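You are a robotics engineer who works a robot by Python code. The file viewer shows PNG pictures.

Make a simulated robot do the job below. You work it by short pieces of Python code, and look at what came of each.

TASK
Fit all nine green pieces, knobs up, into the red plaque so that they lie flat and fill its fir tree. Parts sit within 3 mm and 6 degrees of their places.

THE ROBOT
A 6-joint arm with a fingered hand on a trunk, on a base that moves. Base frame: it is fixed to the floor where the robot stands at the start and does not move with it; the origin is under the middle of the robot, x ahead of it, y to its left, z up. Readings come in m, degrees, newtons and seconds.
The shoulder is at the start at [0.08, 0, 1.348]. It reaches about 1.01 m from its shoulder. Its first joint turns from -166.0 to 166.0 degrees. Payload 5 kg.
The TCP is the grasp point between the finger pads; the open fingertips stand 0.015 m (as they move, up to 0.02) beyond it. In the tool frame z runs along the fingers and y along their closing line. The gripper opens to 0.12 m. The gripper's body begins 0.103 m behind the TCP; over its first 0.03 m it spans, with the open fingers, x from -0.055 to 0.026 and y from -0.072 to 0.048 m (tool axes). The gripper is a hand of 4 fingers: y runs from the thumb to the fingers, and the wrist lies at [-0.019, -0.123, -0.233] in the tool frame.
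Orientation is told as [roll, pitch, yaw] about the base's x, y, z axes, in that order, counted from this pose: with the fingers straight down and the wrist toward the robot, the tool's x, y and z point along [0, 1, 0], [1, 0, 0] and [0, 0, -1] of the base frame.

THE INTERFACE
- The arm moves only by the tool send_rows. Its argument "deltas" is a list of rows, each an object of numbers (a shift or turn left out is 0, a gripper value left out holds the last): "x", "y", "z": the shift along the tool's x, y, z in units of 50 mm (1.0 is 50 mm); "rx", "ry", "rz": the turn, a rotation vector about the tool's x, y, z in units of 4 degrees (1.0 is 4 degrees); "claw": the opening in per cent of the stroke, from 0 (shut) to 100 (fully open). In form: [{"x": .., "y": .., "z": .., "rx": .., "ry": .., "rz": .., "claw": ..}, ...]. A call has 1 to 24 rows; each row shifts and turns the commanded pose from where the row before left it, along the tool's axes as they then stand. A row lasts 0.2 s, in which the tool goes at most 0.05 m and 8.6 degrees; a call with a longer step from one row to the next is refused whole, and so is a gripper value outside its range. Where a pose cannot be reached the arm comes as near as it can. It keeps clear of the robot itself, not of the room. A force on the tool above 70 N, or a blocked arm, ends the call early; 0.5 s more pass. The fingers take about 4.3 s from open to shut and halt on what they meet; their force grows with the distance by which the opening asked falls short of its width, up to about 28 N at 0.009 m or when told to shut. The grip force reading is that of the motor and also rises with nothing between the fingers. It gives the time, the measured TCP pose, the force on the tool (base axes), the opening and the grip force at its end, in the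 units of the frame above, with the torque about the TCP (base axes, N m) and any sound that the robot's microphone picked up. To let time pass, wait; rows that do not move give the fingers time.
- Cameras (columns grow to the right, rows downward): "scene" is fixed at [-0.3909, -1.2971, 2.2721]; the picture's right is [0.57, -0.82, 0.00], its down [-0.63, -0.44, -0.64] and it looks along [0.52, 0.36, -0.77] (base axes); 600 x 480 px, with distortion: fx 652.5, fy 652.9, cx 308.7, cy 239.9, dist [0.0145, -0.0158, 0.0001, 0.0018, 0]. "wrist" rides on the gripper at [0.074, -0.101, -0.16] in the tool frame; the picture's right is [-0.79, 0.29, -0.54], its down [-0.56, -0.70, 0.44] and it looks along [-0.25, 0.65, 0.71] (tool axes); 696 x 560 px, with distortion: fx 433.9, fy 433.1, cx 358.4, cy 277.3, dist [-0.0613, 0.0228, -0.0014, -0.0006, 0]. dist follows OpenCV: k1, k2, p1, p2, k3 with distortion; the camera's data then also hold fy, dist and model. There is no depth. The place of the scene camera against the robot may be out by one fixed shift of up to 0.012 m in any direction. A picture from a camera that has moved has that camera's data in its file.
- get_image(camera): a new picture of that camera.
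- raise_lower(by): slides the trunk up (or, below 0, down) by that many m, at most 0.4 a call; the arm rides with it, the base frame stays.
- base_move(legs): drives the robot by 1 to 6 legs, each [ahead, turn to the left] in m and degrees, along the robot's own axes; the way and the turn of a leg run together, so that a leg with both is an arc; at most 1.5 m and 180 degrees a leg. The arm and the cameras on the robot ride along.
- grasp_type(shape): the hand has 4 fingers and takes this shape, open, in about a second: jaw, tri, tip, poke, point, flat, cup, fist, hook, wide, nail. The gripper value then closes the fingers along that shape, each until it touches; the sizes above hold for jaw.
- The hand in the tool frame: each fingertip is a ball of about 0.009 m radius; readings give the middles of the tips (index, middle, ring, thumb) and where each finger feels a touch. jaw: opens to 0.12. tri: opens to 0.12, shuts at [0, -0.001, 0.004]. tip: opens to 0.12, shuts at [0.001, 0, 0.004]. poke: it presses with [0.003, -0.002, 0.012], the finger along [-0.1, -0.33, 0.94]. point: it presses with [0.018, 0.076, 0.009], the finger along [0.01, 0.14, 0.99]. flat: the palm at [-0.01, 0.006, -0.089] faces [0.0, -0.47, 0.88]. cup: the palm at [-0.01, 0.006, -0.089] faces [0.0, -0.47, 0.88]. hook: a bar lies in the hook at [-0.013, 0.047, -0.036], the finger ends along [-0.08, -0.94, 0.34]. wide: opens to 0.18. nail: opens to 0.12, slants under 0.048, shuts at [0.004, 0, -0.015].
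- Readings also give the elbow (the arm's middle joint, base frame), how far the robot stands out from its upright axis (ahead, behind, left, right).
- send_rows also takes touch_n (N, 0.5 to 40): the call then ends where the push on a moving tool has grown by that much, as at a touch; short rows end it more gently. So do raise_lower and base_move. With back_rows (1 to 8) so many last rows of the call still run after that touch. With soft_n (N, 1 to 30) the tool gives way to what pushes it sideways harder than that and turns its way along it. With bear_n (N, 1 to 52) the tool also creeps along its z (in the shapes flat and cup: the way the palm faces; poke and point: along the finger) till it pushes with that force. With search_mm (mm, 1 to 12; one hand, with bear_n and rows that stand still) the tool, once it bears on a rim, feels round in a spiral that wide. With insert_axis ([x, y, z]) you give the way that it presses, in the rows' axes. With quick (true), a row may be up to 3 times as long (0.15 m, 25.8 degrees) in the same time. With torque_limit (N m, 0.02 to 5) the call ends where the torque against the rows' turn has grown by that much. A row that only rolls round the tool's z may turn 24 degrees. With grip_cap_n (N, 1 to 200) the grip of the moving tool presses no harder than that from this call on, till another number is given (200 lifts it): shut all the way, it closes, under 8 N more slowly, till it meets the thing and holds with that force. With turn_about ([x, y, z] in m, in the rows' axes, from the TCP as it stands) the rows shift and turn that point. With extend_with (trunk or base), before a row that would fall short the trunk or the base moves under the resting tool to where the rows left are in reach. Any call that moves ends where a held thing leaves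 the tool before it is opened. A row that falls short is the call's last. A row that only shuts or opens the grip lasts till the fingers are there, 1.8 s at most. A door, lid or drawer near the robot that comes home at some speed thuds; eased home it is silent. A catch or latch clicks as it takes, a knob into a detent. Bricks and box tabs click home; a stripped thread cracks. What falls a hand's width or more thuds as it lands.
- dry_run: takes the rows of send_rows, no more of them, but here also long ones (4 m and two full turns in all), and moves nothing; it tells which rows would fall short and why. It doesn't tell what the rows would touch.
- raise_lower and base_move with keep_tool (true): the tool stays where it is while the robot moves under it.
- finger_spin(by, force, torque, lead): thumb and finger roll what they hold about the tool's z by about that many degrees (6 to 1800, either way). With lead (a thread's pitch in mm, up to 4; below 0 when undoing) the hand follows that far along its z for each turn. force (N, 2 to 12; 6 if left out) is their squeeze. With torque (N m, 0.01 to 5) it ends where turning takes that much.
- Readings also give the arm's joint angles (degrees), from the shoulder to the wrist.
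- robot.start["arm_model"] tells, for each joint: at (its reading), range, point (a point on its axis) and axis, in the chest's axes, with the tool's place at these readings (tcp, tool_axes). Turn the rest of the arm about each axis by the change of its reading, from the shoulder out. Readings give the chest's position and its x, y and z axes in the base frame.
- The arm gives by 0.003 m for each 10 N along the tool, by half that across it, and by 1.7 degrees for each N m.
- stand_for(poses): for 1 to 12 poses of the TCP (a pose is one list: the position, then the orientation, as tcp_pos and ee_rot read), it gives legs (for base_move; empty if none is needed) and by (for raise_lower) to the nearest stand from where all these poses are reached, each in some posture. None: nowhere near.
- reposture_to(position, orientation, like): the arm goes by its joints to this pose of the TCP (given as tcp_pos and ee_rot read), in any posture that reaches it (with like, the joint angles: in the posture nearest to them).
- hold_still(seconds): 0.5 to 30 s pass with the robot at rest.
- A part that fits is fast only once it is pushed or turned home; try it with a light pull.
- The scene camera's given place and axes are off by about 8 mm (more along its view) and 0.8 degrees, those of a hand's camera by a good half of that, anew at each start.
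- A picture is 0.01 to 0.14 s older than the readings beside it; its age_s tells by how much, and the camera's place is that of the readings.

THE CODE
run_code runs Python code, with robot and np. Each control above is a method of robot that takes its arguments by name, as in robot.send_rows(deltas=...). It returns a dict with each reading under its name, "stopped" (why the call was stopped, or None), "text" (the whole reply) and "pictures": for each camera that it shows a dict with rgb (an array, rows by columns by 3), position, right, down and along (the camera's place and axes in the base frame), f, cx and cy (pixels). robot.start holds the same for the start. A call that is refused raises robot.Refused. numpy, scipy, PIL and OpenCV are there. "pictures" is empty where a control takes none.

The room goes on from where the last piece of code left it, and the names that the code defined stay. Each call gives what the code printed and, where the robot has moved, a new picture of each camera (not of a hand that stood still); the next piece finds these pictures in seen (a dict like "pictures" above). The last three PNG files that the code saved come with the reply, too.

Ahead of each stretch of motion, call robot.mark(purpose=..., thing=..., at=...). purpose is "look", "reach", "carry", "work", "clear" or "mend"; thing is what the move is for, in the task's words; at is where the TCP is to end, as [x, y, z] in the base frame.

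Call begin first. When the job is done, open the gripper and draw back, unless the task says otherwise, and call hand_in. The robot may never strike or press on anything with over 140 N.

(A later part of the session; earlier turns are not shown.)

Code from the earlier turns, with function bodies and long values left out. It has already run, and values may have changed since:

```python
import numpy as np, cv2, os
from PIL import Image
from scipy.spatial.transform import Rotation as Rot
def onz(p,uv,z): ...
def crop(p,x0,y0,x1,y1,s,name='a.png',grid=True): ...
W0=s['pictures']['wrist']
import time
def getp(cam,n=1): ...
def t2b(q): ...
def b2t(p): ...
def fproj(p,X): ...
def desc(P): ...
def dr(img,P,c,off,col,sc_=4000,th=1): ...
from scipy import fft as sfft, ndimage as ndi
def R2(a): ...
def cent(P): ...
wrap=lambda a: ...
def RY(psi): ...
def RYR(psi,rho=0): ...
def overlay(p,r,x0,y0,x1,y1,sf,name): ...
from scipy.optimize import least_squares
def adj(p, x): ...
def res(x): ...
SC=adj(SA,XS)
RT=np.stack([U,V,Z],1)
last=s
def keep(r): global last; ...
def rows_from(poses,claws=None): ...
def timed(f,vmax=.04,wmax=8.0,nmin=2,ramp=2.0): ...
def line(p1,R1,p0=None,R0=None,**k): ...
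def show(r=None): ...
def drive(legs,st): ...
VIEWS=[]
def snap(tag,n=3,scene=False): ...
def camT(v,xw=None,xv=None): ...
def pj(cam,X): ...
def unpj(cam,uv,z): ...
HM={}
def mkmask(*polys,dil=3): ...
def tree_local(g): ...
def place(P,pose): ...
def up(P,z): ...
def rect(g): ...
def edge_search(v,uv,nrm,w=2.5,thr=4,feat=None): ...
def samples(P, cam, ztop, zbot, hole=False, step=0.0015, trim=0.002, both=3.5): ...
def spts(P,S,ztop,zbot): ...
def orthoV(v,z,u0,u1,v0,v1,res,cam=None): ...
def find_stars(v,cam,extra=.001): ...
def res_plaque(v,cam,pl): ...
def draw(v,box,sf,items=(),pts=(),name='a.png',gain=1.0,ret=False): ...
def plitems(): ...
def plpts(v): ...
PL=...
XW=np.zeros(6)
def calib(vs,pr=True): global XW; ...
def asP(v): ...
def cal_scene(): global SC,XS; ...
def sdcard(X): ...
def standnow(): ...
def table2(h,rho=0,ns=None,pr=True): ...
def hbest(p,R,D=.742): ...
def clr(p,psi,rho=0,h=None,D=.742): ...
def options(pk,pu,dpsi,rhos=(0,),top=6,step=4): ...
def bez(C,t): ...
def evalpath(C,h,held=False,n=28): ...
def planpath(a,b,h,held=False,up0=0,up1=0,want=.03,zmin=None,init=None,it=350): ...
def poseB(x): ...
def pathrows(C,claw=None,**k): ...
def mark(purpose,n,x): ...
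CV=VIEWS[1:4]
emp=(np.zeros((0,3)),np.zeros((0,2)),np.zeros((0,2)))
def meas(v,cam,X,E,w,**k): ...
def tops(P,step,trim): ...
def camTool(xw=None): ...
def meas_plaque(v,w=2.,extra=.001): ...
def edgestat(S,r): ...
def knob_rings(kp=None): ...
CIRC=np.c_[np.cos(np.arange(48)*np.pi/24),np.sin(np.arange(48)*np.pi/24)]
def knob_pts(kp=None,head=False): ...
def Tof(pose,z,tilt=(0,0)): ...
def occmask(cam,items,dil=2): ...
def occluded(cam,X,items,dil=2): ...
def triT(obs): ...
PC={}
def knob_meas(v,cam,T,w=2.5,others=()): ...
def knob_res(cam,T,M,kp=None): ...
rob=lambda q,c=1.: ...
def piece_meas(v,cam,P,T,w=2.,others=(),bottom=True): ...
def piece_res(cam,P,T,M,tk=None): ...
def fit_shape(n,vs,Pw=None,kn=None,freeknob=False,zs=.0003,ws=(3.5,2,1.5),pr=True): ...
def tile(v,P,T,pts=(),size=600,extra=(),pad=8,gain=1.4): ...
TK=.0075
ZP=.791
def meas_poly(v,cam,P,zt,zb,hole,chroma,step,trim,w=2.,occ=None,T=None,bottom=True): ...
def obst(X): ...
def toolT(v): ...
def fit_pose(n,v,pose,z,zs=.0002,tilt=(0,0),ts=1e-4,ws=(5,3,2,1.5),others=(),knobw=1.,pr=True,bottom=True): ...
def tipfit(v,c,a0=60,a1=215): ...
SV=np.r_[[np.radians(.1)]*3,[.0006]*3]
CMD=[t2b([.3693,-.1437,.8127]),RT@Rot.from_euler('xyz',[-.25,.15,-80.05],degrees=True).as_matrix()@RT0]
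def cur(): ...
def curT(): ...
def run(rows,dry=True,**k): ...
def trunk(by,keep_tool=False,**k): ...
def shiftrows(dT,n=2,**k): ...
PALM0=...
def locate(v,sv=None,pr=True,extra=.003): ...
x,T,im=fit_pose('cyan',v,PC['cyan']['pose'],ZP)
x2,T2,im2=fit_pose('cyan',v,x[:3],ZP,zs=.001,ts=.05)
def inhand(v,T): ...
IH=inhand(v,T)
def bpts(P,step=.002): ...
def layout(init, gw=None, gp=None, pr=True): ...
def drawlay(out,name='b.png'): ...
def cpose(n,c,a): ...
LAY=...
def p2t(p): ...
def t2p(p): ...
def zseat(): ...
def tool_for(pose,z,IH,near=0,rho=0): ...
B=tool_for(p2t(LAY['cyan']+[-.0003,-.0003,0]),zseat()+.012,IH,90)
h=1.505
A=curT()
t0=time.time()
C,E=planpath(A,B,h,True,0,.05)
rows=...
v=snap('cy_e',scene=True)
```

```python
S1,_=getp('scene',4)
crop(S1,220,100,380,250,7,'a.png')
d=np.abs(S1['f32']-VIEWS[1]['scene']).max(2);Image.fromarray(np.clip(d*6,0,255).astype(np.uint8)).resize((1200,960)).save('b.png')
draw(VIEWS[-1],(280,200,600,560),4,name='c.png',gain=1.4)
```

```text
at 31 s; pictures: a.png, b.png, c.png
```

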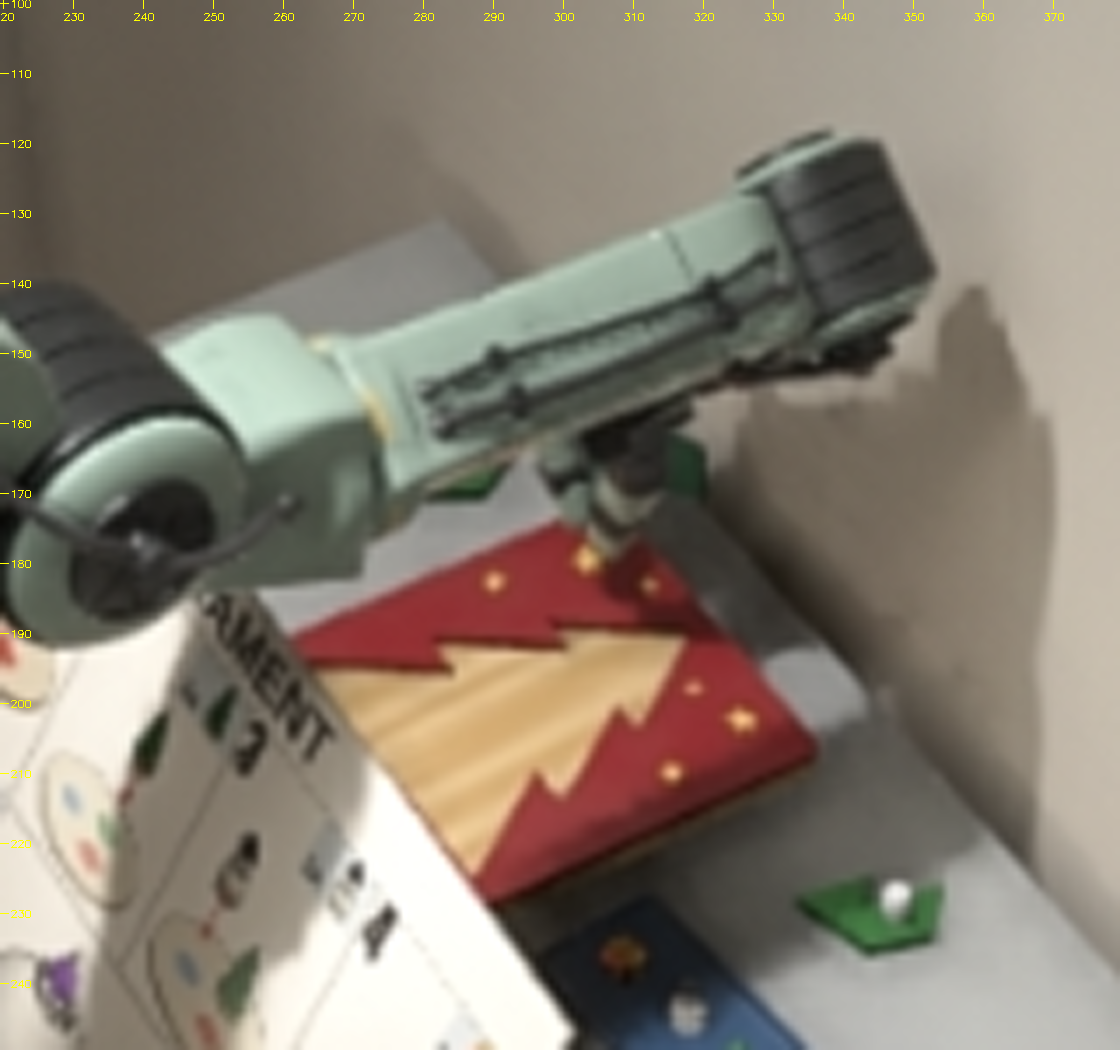

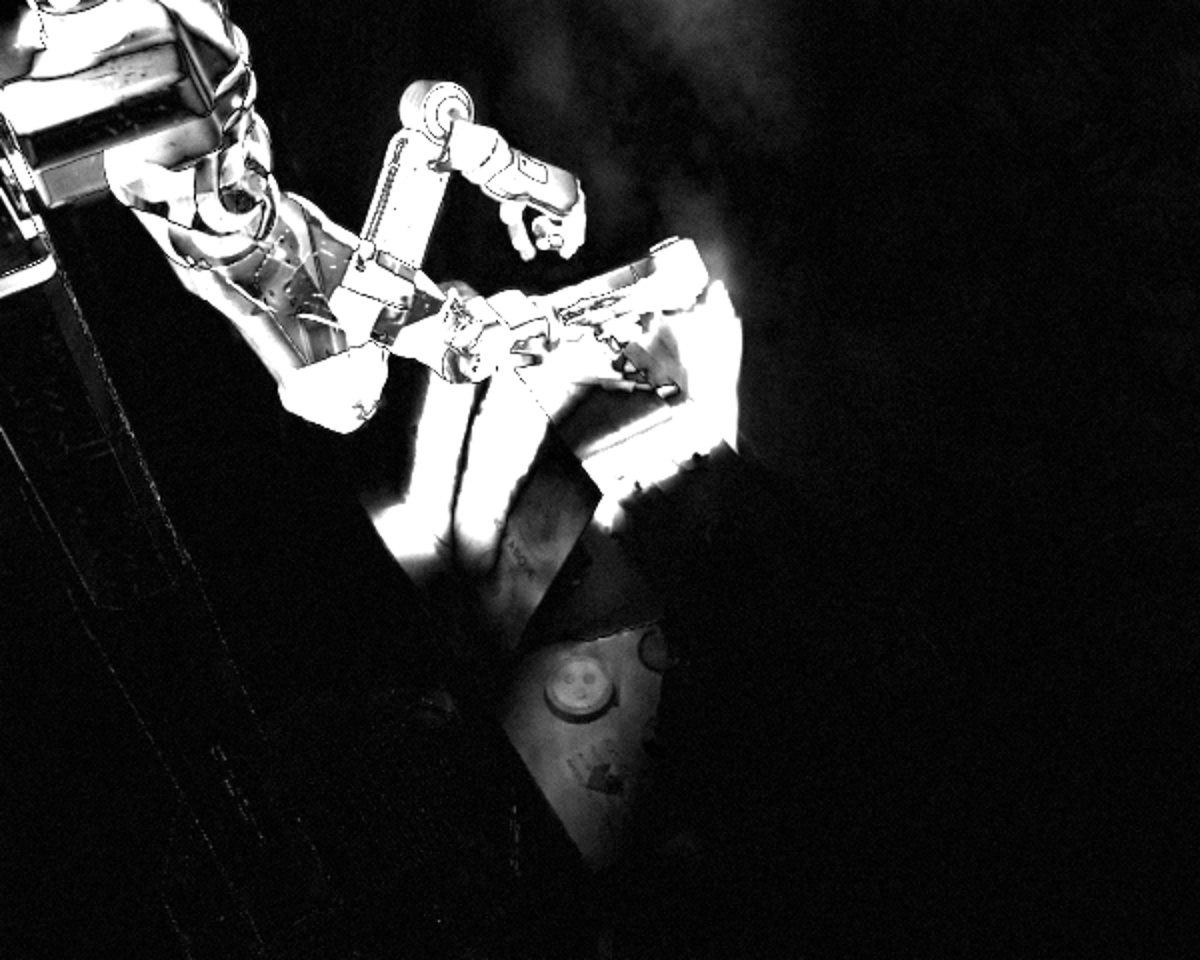

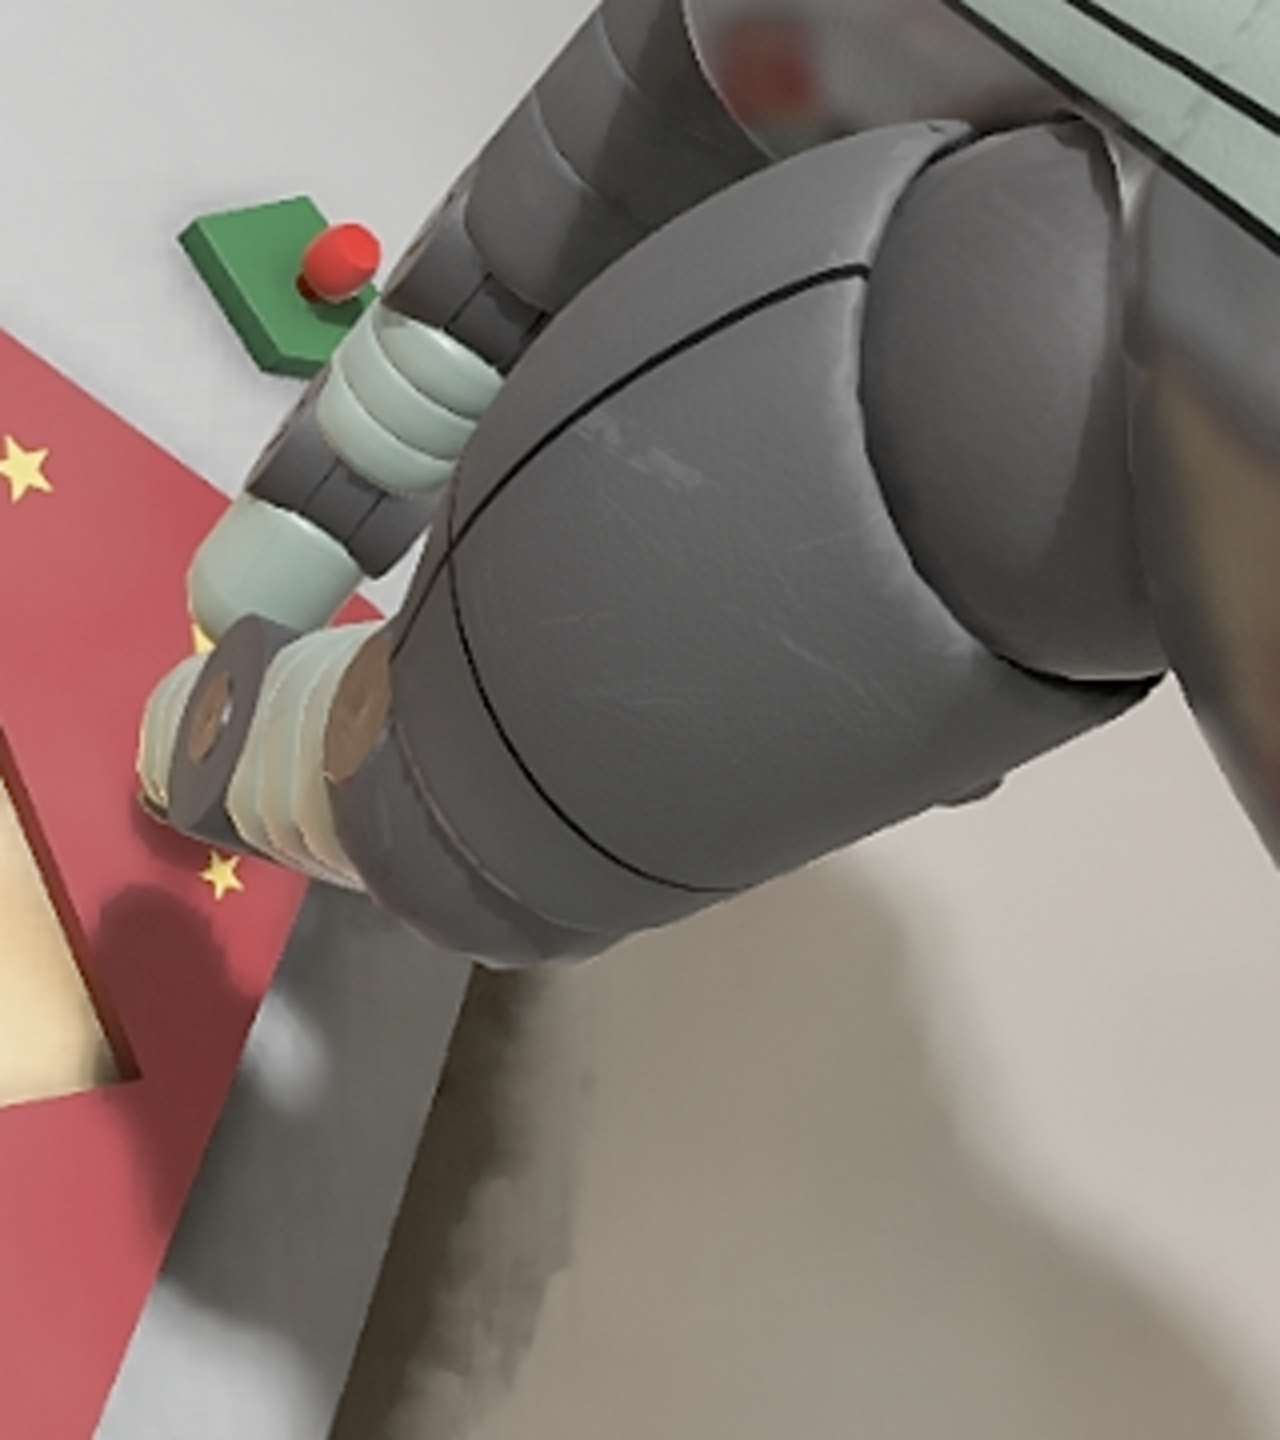

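```python
v=VIEWS[-1];v['M']=dict(stars=find_stars(v,camT(v),.004),tree=emp,rect=emp);print(v['M']['stars']);CV+=[VIEWS[-2],v]
locate(v)
for it in range(2):
    calib(CV,it==1)
    for w in CV: meas_plaque(w)
cal_scene()
print(b2t(onz(SC,[(316,161),(320.3,164),(320.5,171),(314.5,169)],ZP)))
crop(np.clip(255*(S1['f32']/255)**.6,0,255).astype(np.uint8),295,148,335,185,24,'a.png')
print(tipfit(VIEWS[-2],(346,342),140,215),tipfit(VIEWS[-1],(344,347),150,215))
fit_shape('red',CV,zs=.002);fit_shape('white',CV[:5],zs=.002)
draw(v,(0,150,400,560),3,plitems(),plpts(v),'b.png')
```

```text
{2: array([285.0383, 316.7223]), 3: array([264.8623, 507.4193])}
cy_e xv [ 0.12 -0.13 -0.06] [-0.91  3.77 -0.56] sd [0.1  0.11 0.11] n 249 2 med 0.25 vis-cmd [-2.5  2.4 -1. ]
cost 94.15108338036723 1449 XW [0.57   0.1822 0.1831] [5.293  4.0609 2.484 ] sd [0.1625 0.1343 0.1983] [0.9347 0.9778 1.2659]
pose [ 0.3789 -0.3046 -0.0025] z 0.7974461951229761 sd [0.0005 0.0004 0.0049 0.0015] dp 0.005864861696804781 g [ 0.0876  0.0368 -0.0132 -0.0682  0.0386  0.0206  0.0566  0.0346  0.0746  0.1002  0.0903]
   stand [-0.11  0.03 -0.08] [-0.42 -0.73 -0.14] med 0.29 6
   cy_a [ 0.   -0.02 -0.03] [ 0.23  0.36 -0.36] med 0.12 6
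   cy_b [-0.04 -0.04 -0.02] [-0.21  0.73  0.05] med 0.11 6
   cy_c [-0.02  0.02  0.1 ] [ 0.09 -1.19  0.56] med 0.12 6
   cy_d [ 0.09 -0.03  0.04] [ 0.45  0.49 -0.3 ] med 0.13 6
   cy_e [0.05 0.06 0.01] [-0.14  0.34  0.18] med 0.16 2
4.062278933118316 [-0.4342  0.748   0.0493] [-0.0014  0.0062 -0.0035]
cardTR [ 0.1987 -0.6412  1.0472] [array([-0.1,  0. ]), array([-0. , -0.4])]
dome [ 0.2378 -0.7289  0.8321] [array([ 0., -0.]), array([-0.,  0.])]
yel [ 0.2315 -0.866   0.8053] [array([-0.1,  0. ]), array([ 0. , -0.2])]
pen [ 0.1723 -0.8381  0.939 ] [array([ 0., -0.]), array([0. , 0.1])]
cardback [ 0.2386 -0.643   0.7858] [array([-0.1,  0. ]), array([ 0. , -0.2])]
cardTL [[ 0.2125 -0.2224  1.0472]]
table [[ 0.0027 -0.0036  0.7835]
 [ 0.5177 -0.0046  0.7835]
 [ 0.5194 -0.945   0.7835]
 [ 0.0014 -0.9479  0.7835]] skirt [0.5233 0.5286 0.5245 0.5284]
[[ 0.5319 -0.19    0.791 ]
 [ 0.5364 -0.2089  0.791 ]
 [ 0.5198 -0.2361  0.791 ]
 [ 0.5082 -0.2185  0.791 ]]
(array([345.4755, 340.8328]), array([0.0032, 0.0134, 0.004 ])) (array([343.5287, 346.8816]), array([0.003 , 0.0099, 0.004 ]))
red knob [ 0.438  -0.1558] z 0.7894 tk 0.0075  area 1213 <54> 47.3 <103> 29.8 <82> 31.2 <121> 39.1 off [[0.1, -0.6], [0.1, 0.2], [0.1, 0.2], [0.1, 0.4], [0.1, 0.3], [0.0, 0.0]]
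white knob [ 0.4552 -0.4872] z 0.7893 tk 0.0075  area 1362 <61> 37.0 <309> 18.8 <50> 36.6 <63> 40.0 <124> 29.6 <112> 28.4 off [[-0.3, 0.0], [-0.1, -0.1], [-0.2, -0.1], [-0.1, 0.0], [0.0, 0.0]]
at 31 s; pictures: a.png, b.png
```

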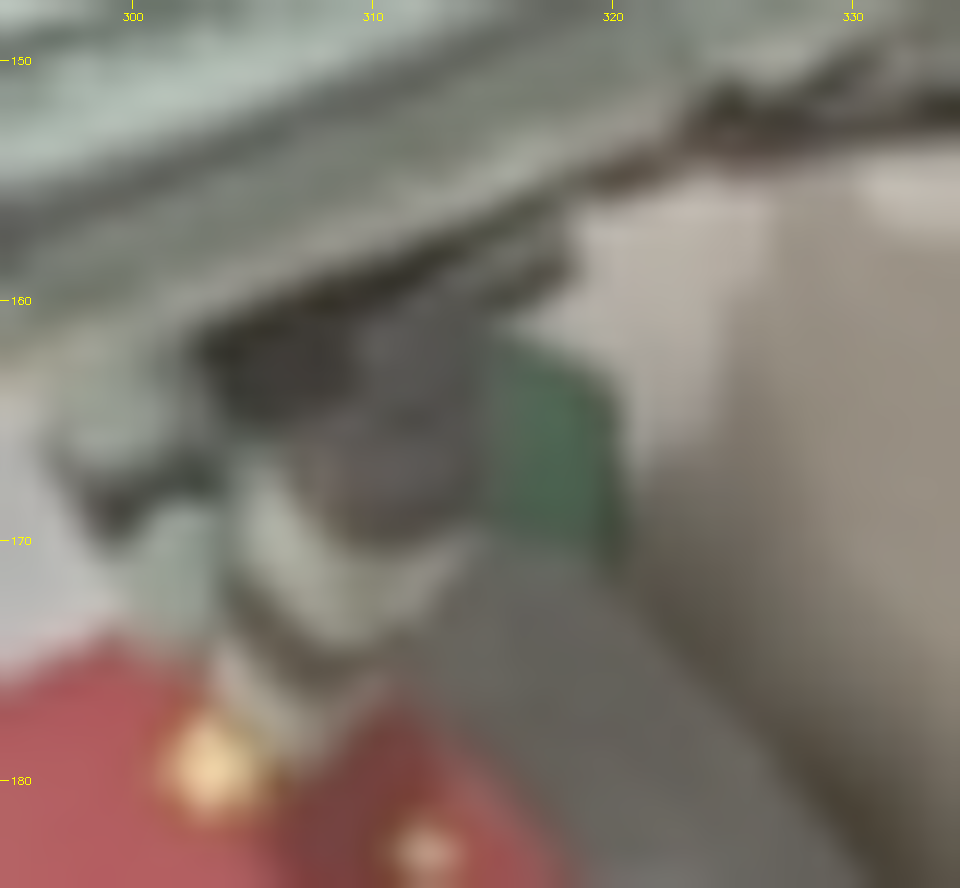

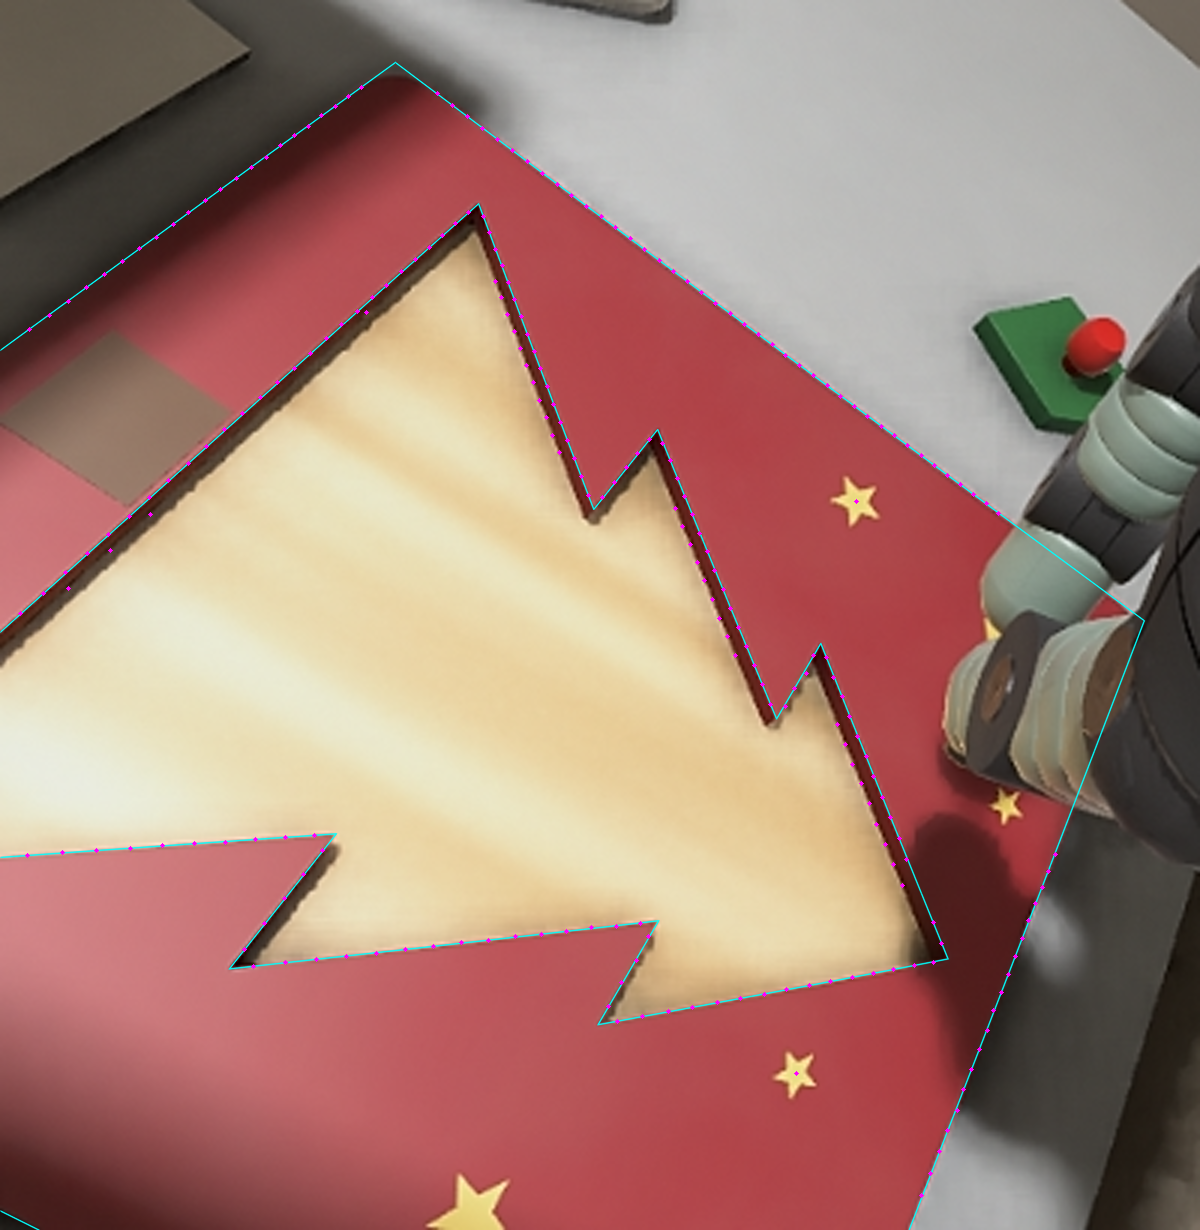

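```python
ZP=.7894;ZT=ZP-TK
def seeat(x,X):
    R=RYR(x[3],x[4]);Rt,tt=camTool();return pj((R@Rt,x[:3]+R@tt),X)
CMD[0]=t2b(toolT(VIEWS[-1])[1]);CMD[1]=RT@toolT(VIEWS[-1])[0]
A=curT();B=np.array([.45,-.235,.91,-45,0]);print(A,seeat(B,[.51,-.21,.79]))
C,E=planpath(A,B,standnow()[3]);print(np.array(C))
if E[:,0].min()>.02 and E[:,1].min()>2:
    mark('mend','cyan',B);run(pathrows(C,claw=25));v=snap('cy_f',scene=True);v['mask']=HM['25'];locate(v)
    q=pj(camT(v),[.51,-.21,.79])[0].astype(int);draw(v,(q[0]-90,q[1]-90,q[0]+90,q[1]+90),6,gain=1.4);crop(v['scene'],280,135,345,195,14,'b.png')
```

```text
[ 0.4313 -0.2833  0.8683 93.4144 -0.071 ] [[189.4827 342.4902]]
path: clear 23 mm, joint margin 29, Dmax 0.7057, zmax 0.940, q7 jump 4
[[  0.4313  -0.2833   0.8683  93.4144  -0.071 ]
 [  0.4508  -0.2428   1.0114  80.9014  -0.0473]
 [  0.3738  -0.2533   0.8918  10.1744  -0.0237]
 [  0.45    -0.235    0.91   -45.       0.    ]]
t 35.5 stop None T [ 0.4518 -0.234   0.9094] [  0.   -0.2 -45.2] F [0.7, 0.3, -0.1] w 0.0263 g 0.1 q [-30.6, 26.1, 0.0, 68.3, -36.2, -86.0, 77.2] chest 1.5036
   meas-cmd mm [ 1.8  1.  -0.6]
cy_f xv [-0.03 -0.1   0.07] [ 1.12 -0.98 -0.71] sd [0.18 0.13 0.26] n 138 3 med 0.13 vis-cmd [-0.  -0.  -0.7]
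at 35 s; pictures: scene, wrist, a.png, b.png
```

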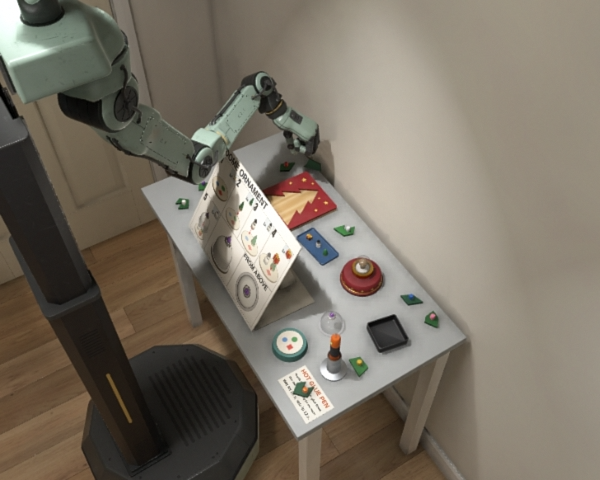

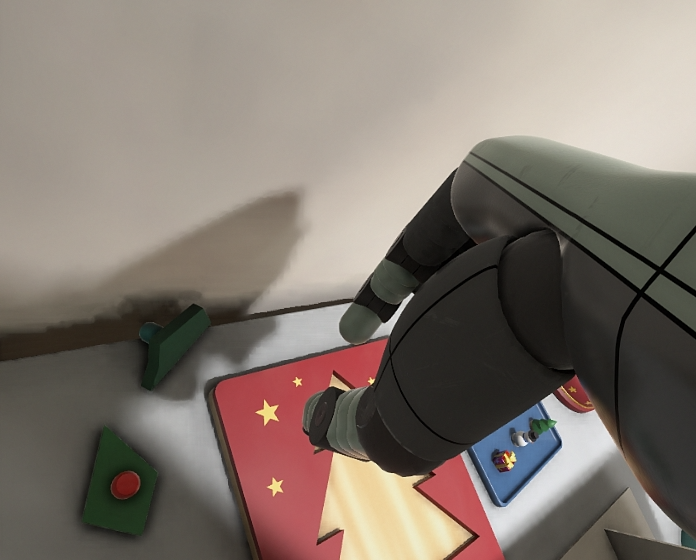

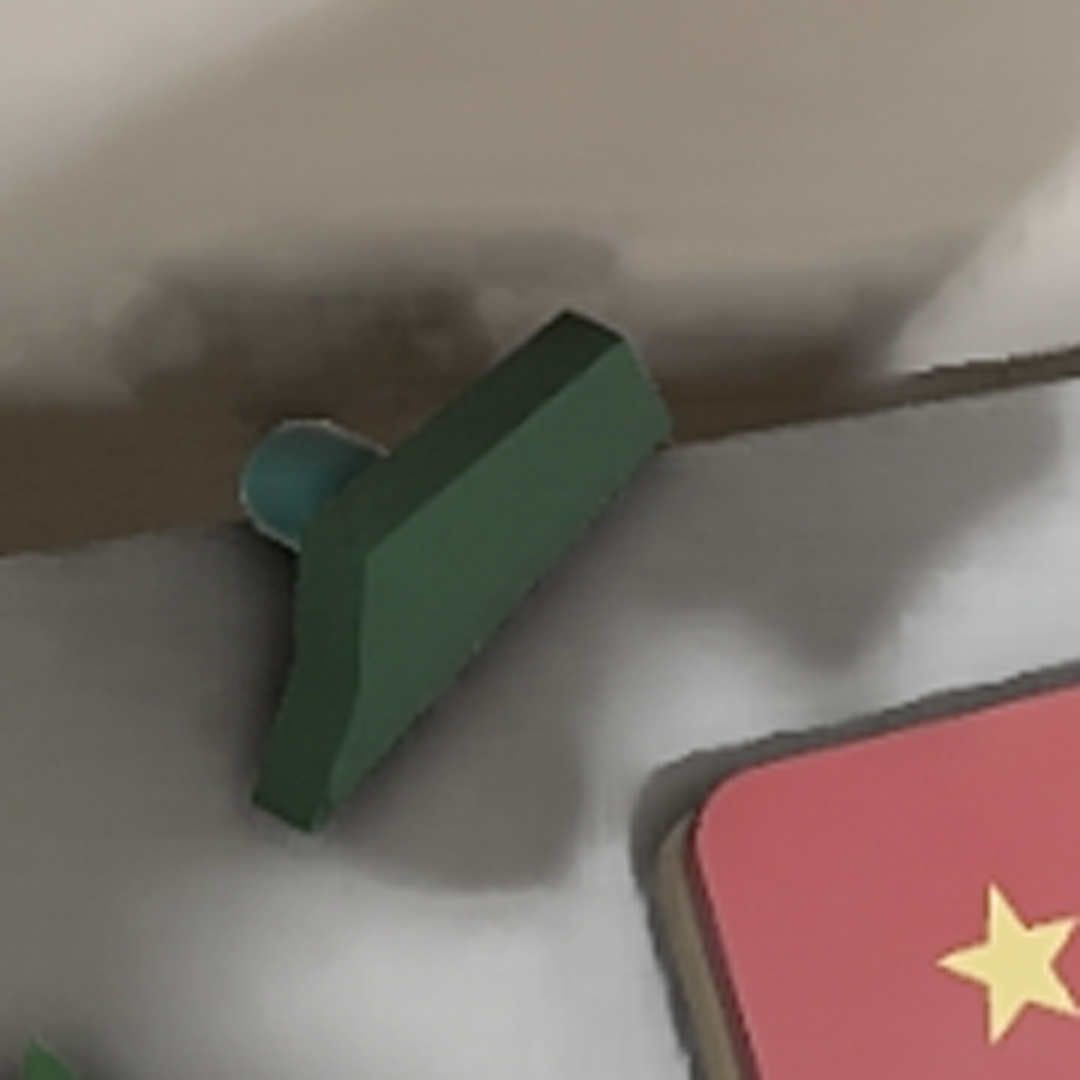

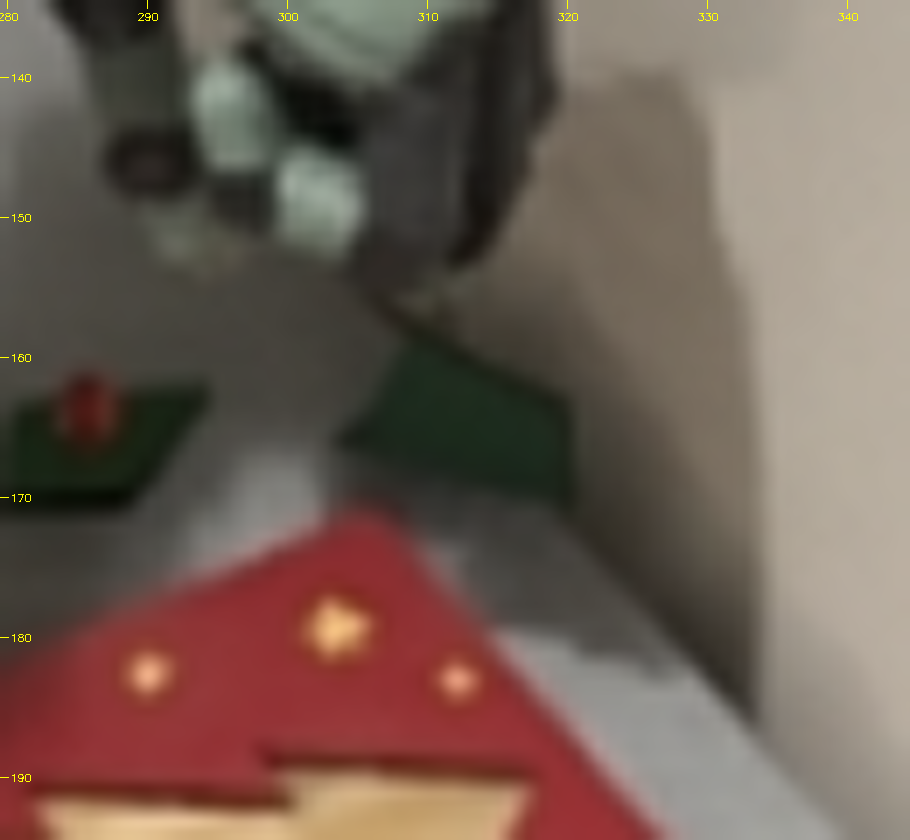

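```python
v=VIEWS[-1];cam=camT(v);P=PC['cyan']['P'];print(P*1000,desc(P))
px=lambda a:(np.array(a)+.5)/6-.5+(q-90)
obs=px([(315,832),(360,690),(367,557),(622,337),(672,422),(253,803),(296,655),(302,528),(570,311)]);X=np.r_[up(P,-TK),up(P[:4],0)];wg=np.array([1,.2,1,1,1,1,.2,1,1])[:,None]
best=None
for i in range(30):
    o=least_squares(lambda x:((pj(cam,X@Rot.from_rotvec(x[:3]).as_matrix().T+x[3:])-obs)*wg).ravel(),np.r_[Rot.random(random_state=i).as_rotvec(),.51,-.21,.8])
    if best is None or o.cost<best.cost:best=o
print(best.cost,X@Rot.from_rotvec(best.x[:3]).as_matrix().T+best.x[3:])
def f(x):
    R=Rot.from_rotvec(x[:3]).as_matrix();return np.r_[((pj(cam,X@R.T+x[3:])-obs)*wg).ravel()/.4,((up(P[[0,4]],0)@R.T+x[3:])[:,2]-ZT)/.0003]
o=least_squares(f,best.x);TD=(Rot.from_rotvec(o.x[:3]).as_matrix(),o.x[3:]);print(o.cost,'\ntop',up(P,0)@TD[0].T+TD[1],'\nbot',up(P,-TK)@TD[0].T+TD[1],'\naxis',TD[0][:,2],'knob base',TD[1],'centroid',TD[0]@np.r_[cent(P),-TK/2]+TD[1])
K=knob_pts()@TD[0].T+TD[1];print('knob lowest',K[K[:,2].argmin()],'ZT',ZT,'tilt',np.degrees(np.arccos(TD[0][2,2])))
print('table edge',unpj(cam,px([(0,557),(230,520),(700,445),(1078,378)]),ZT),'cam',cam[1])
draw(v,(q[0]-90,q[1]-90,q[0]+90,q[1]+90),6,[(up(P,z)@TD[0].T+TD[1],(255,255,0)) for z in(0,-TK)]+[(up(CIRC*r,h)@TD[0].T+TD[1],(255,0,255)) for h,r in knob_rings()[1::3]],gain=1.4)
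print(fproj(SC,t2b(up(P,-TK)@TD[0].T+TD[1])))
draw(VIEWS[2],(0,200,260,380),5,gain=1.8,name='b.png')
```

```text
[[ 13.5613 -26.4445]
 [ 13.0353 -11.0958]
 [ 19.4125   6.9572]
 [-17.5829  23.1484]
 [-35.9401   7.8077]] <53> 15.4 <201> 19.1 <94> 40.4 <116> 23.9 <75> 60.2
0.9327018009868704 [[ 0.4859 -0.1817  0.7866]
 [ 0.4955 -0.1859  0.7977]
 [ 0.5046 -0.1853  0.8146]
 [ 0.5264 -0.2185  0.8073]
 [ 0.5228 -0.2292  0.7862]
 [ 0.4913 -0.1775  0.7835]
 [ 0.5009 -0.1817  0.7947]
 [ 0.51   -0.1811  0.8115]
 [ 0.5318 -0.2143  0.8042]]
6.710214187929033 
top [[ 0.4917 -0.1779  0.782 ]
 [ 0.5014 -0.1821  0.7932]
 [ 0.5104 -0.1814  0.8101]
 [ 0.5322 -0.2147  0.8029]
 [ 0.5286 -0.2255  0.7819]] 
bot [[ 0.4863 -0.1821  0.7851]
 [ 0.496  -0.1863  0.7963]
 [ 0.505  -0.1856  0.8131]
 [ 0.5268 -0.2189  0.806 ]
 [ 0.5232 -0.2297  0.785 ]] 
axis [ 0.7202  0.5593 -0.4104] knob base [ 0.5124 -0.1951  0.7948] centroid [ 0.5124 -0.2017  0.795 ]
knob lowest [ 0.5232 -0.187   0.7833] ZT 0.7819 tilt 114.2277715645179
table edge [[ 0.522  -0.1598  0.7819]
 [ 0.5218 -0.1816  0.7819]
 [ 0.5213 -0.2335  0.7819]
 [ 0.5216 -0.2848  0.7819]] cam [ 0.426  -0.1167  1.0681]
[[302.7474 166.0166]
 [305.9778 163.1889]
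 [308.3151 158.2332]
 [319.5646 163.5708]
 [320.2788 170.7273]]
at 35 s; pictures: a.png, b.png
```

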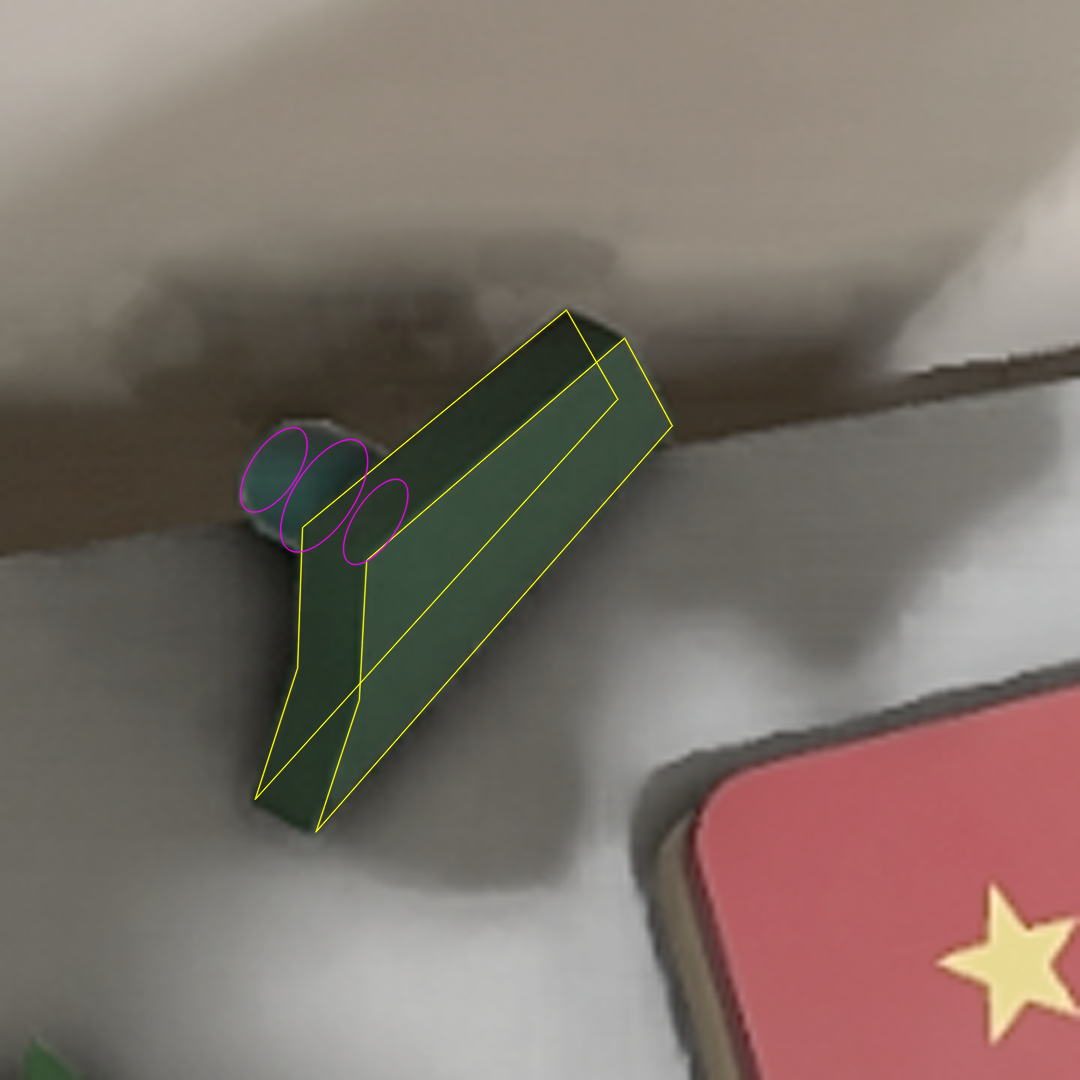

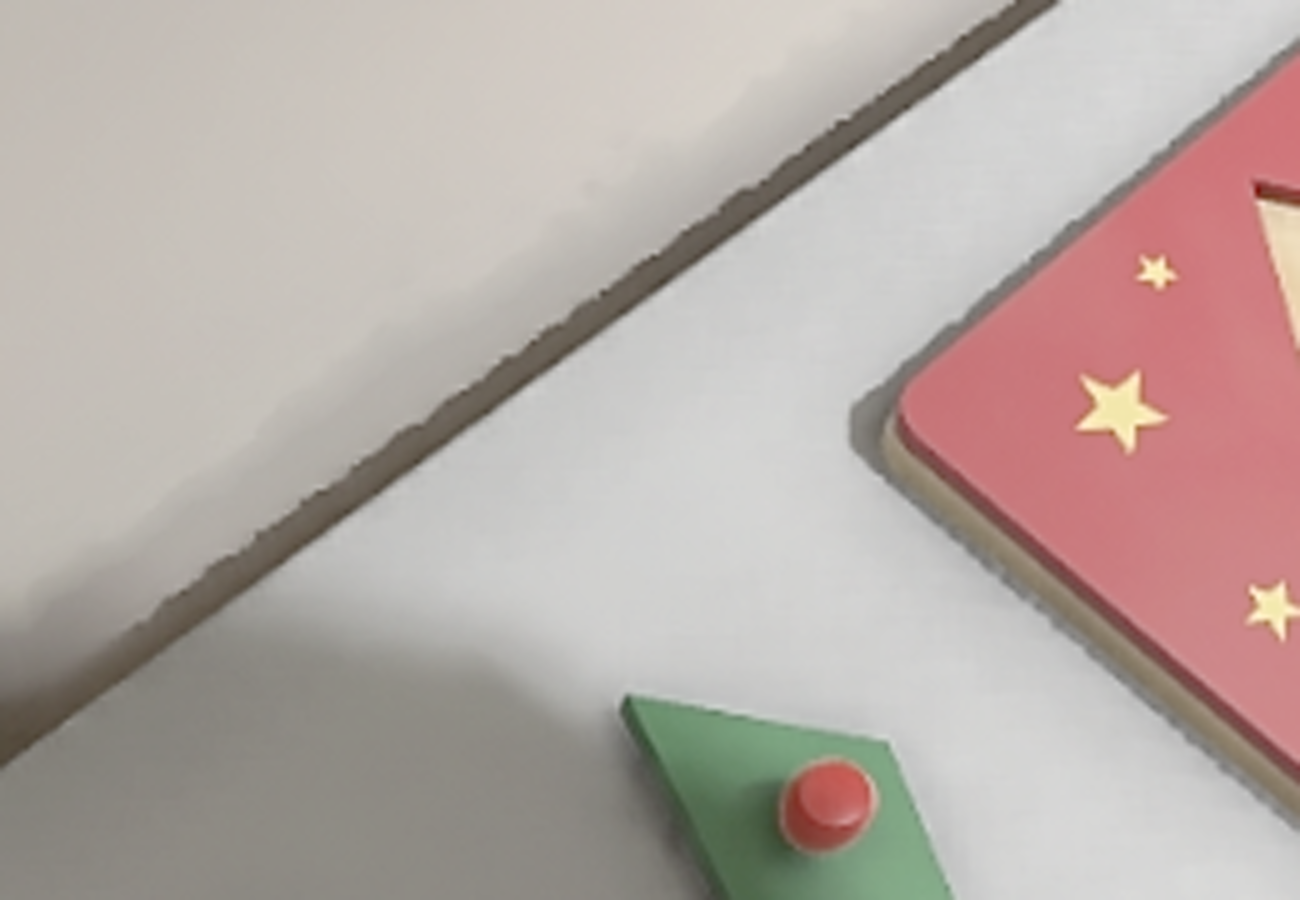

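```python
L=[]
for vv,uvs in((VIEWS[2],[(60,302.5),(100,276.3),(160,235.3),(200,203.5)]),(VIEWS[-1],px([(30,402),(700,372),(930,372),(1050,352)]))):
    c=camT(vv);X=unpj(c,uvs,ZT);print(c[1],X);L.append((c[1][[0,2]],np.array([np.median(X[:,0]),ZT])))
# automatic: profile of the shadow edge in ortho pictures
for vv,vr in((VIEWS[2],(-.36,-.25)),(VIEWS[3],(-.36,-.25)),(VIEWS[-1],(-.33,-.27))):
    o,X,Y,m=orthoV(vv,ZT,.515,.535,*vr,.0002);g=o.astype(float).mean((1,2));d=np.gradient(ndi.gaussian_filter1d(g,2));print(camT(vv)[1],'shadow',X[d.argmin(),0],'edge',X[d.argmax(),0])
print('skirting (start view)',b2t(onz(adj(W0,XW),[(120,293.5),(163.5,354),(193,394.5),(269,496)],0))[:,0])
w=adj(W0,XW);c0=onz(w,[(120,293.5)],0)[0]
for z in(.06,.08,.1): print(z,b2t(onz(w,[(127,271),(210,386),(255,445)],z)),b2t(c0))
print(b2t(onz(w,[(475,451),(520,508),(559,556)],ZT)))
```

```text
[ 0.4137 -0.0281  1.1394] [[ 0.5262 -0.1456  0.7819]
 [ 0.5245 -0.1815  0.7819]
 [ 0.5229 -0.2474  0.7819]
 [ 0.5253 -0.3055  0.7819]]
[ 0.426  -0.1167  1.0681] [[ 0.5382 -0.1653  0.7819]
 [ 0.5304 -0.236   0.7819]
 [ 0.5257 -0.2649  0.7819]
 [ 0.5258 -0.2821  0.7819]]
[ 0.4137 -0.0281  1.1394] shadow 0.5271 edge 0.5215000000000001
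[ 0.414  -0.0283  1.0394] shadow 0.5229 edge 0.5209
[ 0.426  -0.1167  1.0681] shadow 0.5261 edge 0.5215000000000001
skirting (start view) [0.5325 0.5314 0.5306 0.5296]
0.06 [[ 0.5625  0.57    0.06  ]
 [ 0.5594  0.1745  0.06  ]
 [ 0.5609 -0.0277  0.06  ]] [0.5325 0.5395 0.    ]
0.08 [[ 0.5545  0.5623  0.08  ]
 [ 0.5514  0.1736  0.08  ]
 [ 0.5529 -0.0252  0.08  ]] [0.5325 0.5395 0.    ]
0.1 [[ 0.5465  0.5547  0.1   ]
 [ 0.5435  0.1726  0.1   ]
 [ 0.5449 -0.0228  0.1   ]] [0.5325 0.5395 0.    ]
[[ 0.5207 -0.1613  0.7819]
 [ 0.5223 -0.2692  0.7819]
 [ 0.5254 -0.363   0.7819]]
at 35 s; pictures: none, as the robot has not moved
```

```python
WALL=.540
nS=TD[0][:,2]*[1,1,0];nS/=np.linalg.norm(nS);eS=np.array([nS[1],-nS[0],0]);top=up(P,0)@TD[0].T+TD[1];foot=top[0]+eS*((top[2]-top[0])@eS);foot[2]=0
BALL=np.array([.0179,.0747,0])
def tipat(s_,e_,z,psi=-48): b=foot+nS*s_+eS*e_+[0,0,z];return np.r_[b-RY(psi)@BALL,psi,0]
print(foot,nS,foot+nS*.026)
for psi in(-40,-48,-55):
  for s_,z in((.026,.84),(.026,.809),(-.02,.809)):
    x=tipat(s_,0,z,psi);print(psi,x[:3],clr(x[:3],psi),clr(x[:3],psi,h=1.49))
```

```text
[ 0.5005 -0.1892  0.    ] [ 0.7898  0.6134 -0.    ] [ 0.521  -0.1732  0.    ]
-40 [ 0.4523 -0.1389  0.84  ] (np.float64(0.021123374160324854), 'wall', 1.507, 28) (np.float64(0.021127547428166377), 'wall', 1.49, 36)
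-40 [ 0.4523 -0.1389  0.809 ] (np.float64(0.020744597231117406), 'card', 1.476, 28) (np.float64(0.02111630453986048), 'wall', 1.49, 14)
-40 [ 0.4159 -0.1671  0.809 ] (np.float64(0.019167045535397505), 'card', 1.533, 28) (np.float64(-0.008647542659806613), 'card', 1.49, 41)
-48 [ 0.4577 -0.1297  0.84  ] (np.float64(0.02001706460166665), 'wall', 1.467, 28) (-1, 'reach', 1.49, 0)
-48 [ 0.4577 -0.1297  0.809 ] (np.float64(0.018052407063021893), 'card', 1.436, 28) (-1, 'reach', 1.49, 0)
-48 [ 0.4214 -0.1579  0.809 ] (np.float64(0.023430338950276686), 'card', 1.501, 28) (np.float64(0.01326546523387892), 'card', 1.49, 33)
-55 [ 0.4635 -0.1223  0.84  ] (np.float64(0.01874484584468374), 'wall', 1.425, 28) (-1, 'reach', 1.49, 0)
-55 [ 0.4635 -0.1223  0.809 ] (np.float64(0.002794295903133154), 'card', 1.394, 28) (-1, 'reach', 1.49, 0)
-55 [ 0.4272 -0.1505  0.809 ] (np.float64(0.02345791775148419), 'card', 1.468, 28) (-1, 'reach', 1.49, 0)
at 35 s; pictures: none, as the robot has not moved
```

```python
h=1.478
for t in np.linspace(0,1,5): x=tipat(.026-.046*t,0,.809,-40-13*t);print(clr(x[:3],x[3],h=h))
mark('mend','cyan',tipat(.026,0,.809,-40))
show(keep(robot.grasp_type(shape='point')));print(last['fingertips'])
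B=tipat(.026,-.001,.83+standnow()[3]-h,-40);A=curT();Cc=[A,(A+B)/2+[0,0,.02,0,0],B];print(evalpath(Cc,standnow()[3],n=6).T)
run(pathrows(Cc,vmax=.025));trunk(h-standnow()[3]);v=snap('cy_g',scene=True)
crop(v,240,170,440,370,6)
```

```text
(np.float64(0.021122651382184738), 'wall', 1.478, 26)
(np.float64(0.023306425993133734), 'card', 1.478, 27)
(np.float64(0.023623989679719376), 'card', 1.478, 27)
(np.float64(0.02397512686251206), 'card', 1.478, 28)
(np.float64(0.02437205590697064), 'card', 1.478, 28)
t 37.1 stop None T [ 0.4536 -0.2348  0.9097] [  0.   -0.3 -45.1] F [0.8, 0.9, 0.1] w 0.1149 g 0.2 q [-30.5, 26.1, 0.0, 68.4, -36.3, -85.9, 77.1] chest 1.5041
[[0.0151, 0.0775, -0.0001], [-0.0121, -0.0089, -0.0649], [-0.0328, -0.0128, -0.0669], [0.0223, 0.0402, -0.0327]]
[[ 0.026   0.0251  0.0243  0.0234  0.0226  0.0217]
 [29.0162 30.064  31.7319 34.1177 37.4265 36.3089]
 [ 0.6614  0.6712  0.6831  0.697   0.7131  0.7313]
 [ 0.91    0.9056  0.898   0.8873  0.8733  0.8561]
 [76.9861 78.457  80.3306 82.6974 85.7538 90.0471]]
t 38.8 stop None T [ 0.4522 -0.1384  0.8553] [ -0.2  -0.3 -40.3] F [-1.1, 0.7, -0.6] w 0.0 g 0.0 q [-38.0, 38.5, 0.0, 37.3, -38.7, -72.8, 90.7] chest 1.5028
   meas-cmd mm [ 0.5 -0.3 -0.8]
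t 39.9 stop None T [ 0.4522 -0.1369  0.8318] [ -0.1  -0.3 -40. ] F [-0.4, 0.2, -0.5] w 0.0 g 0.0 q [-37.8, 38.2, 0.0, 38.1, -38.6, -72.8, 90.0] chest 1.4794
   meas-cmd mm [0.6 1.2 0.5]
at 40 s; pictures: scene, wrist, a.png
```

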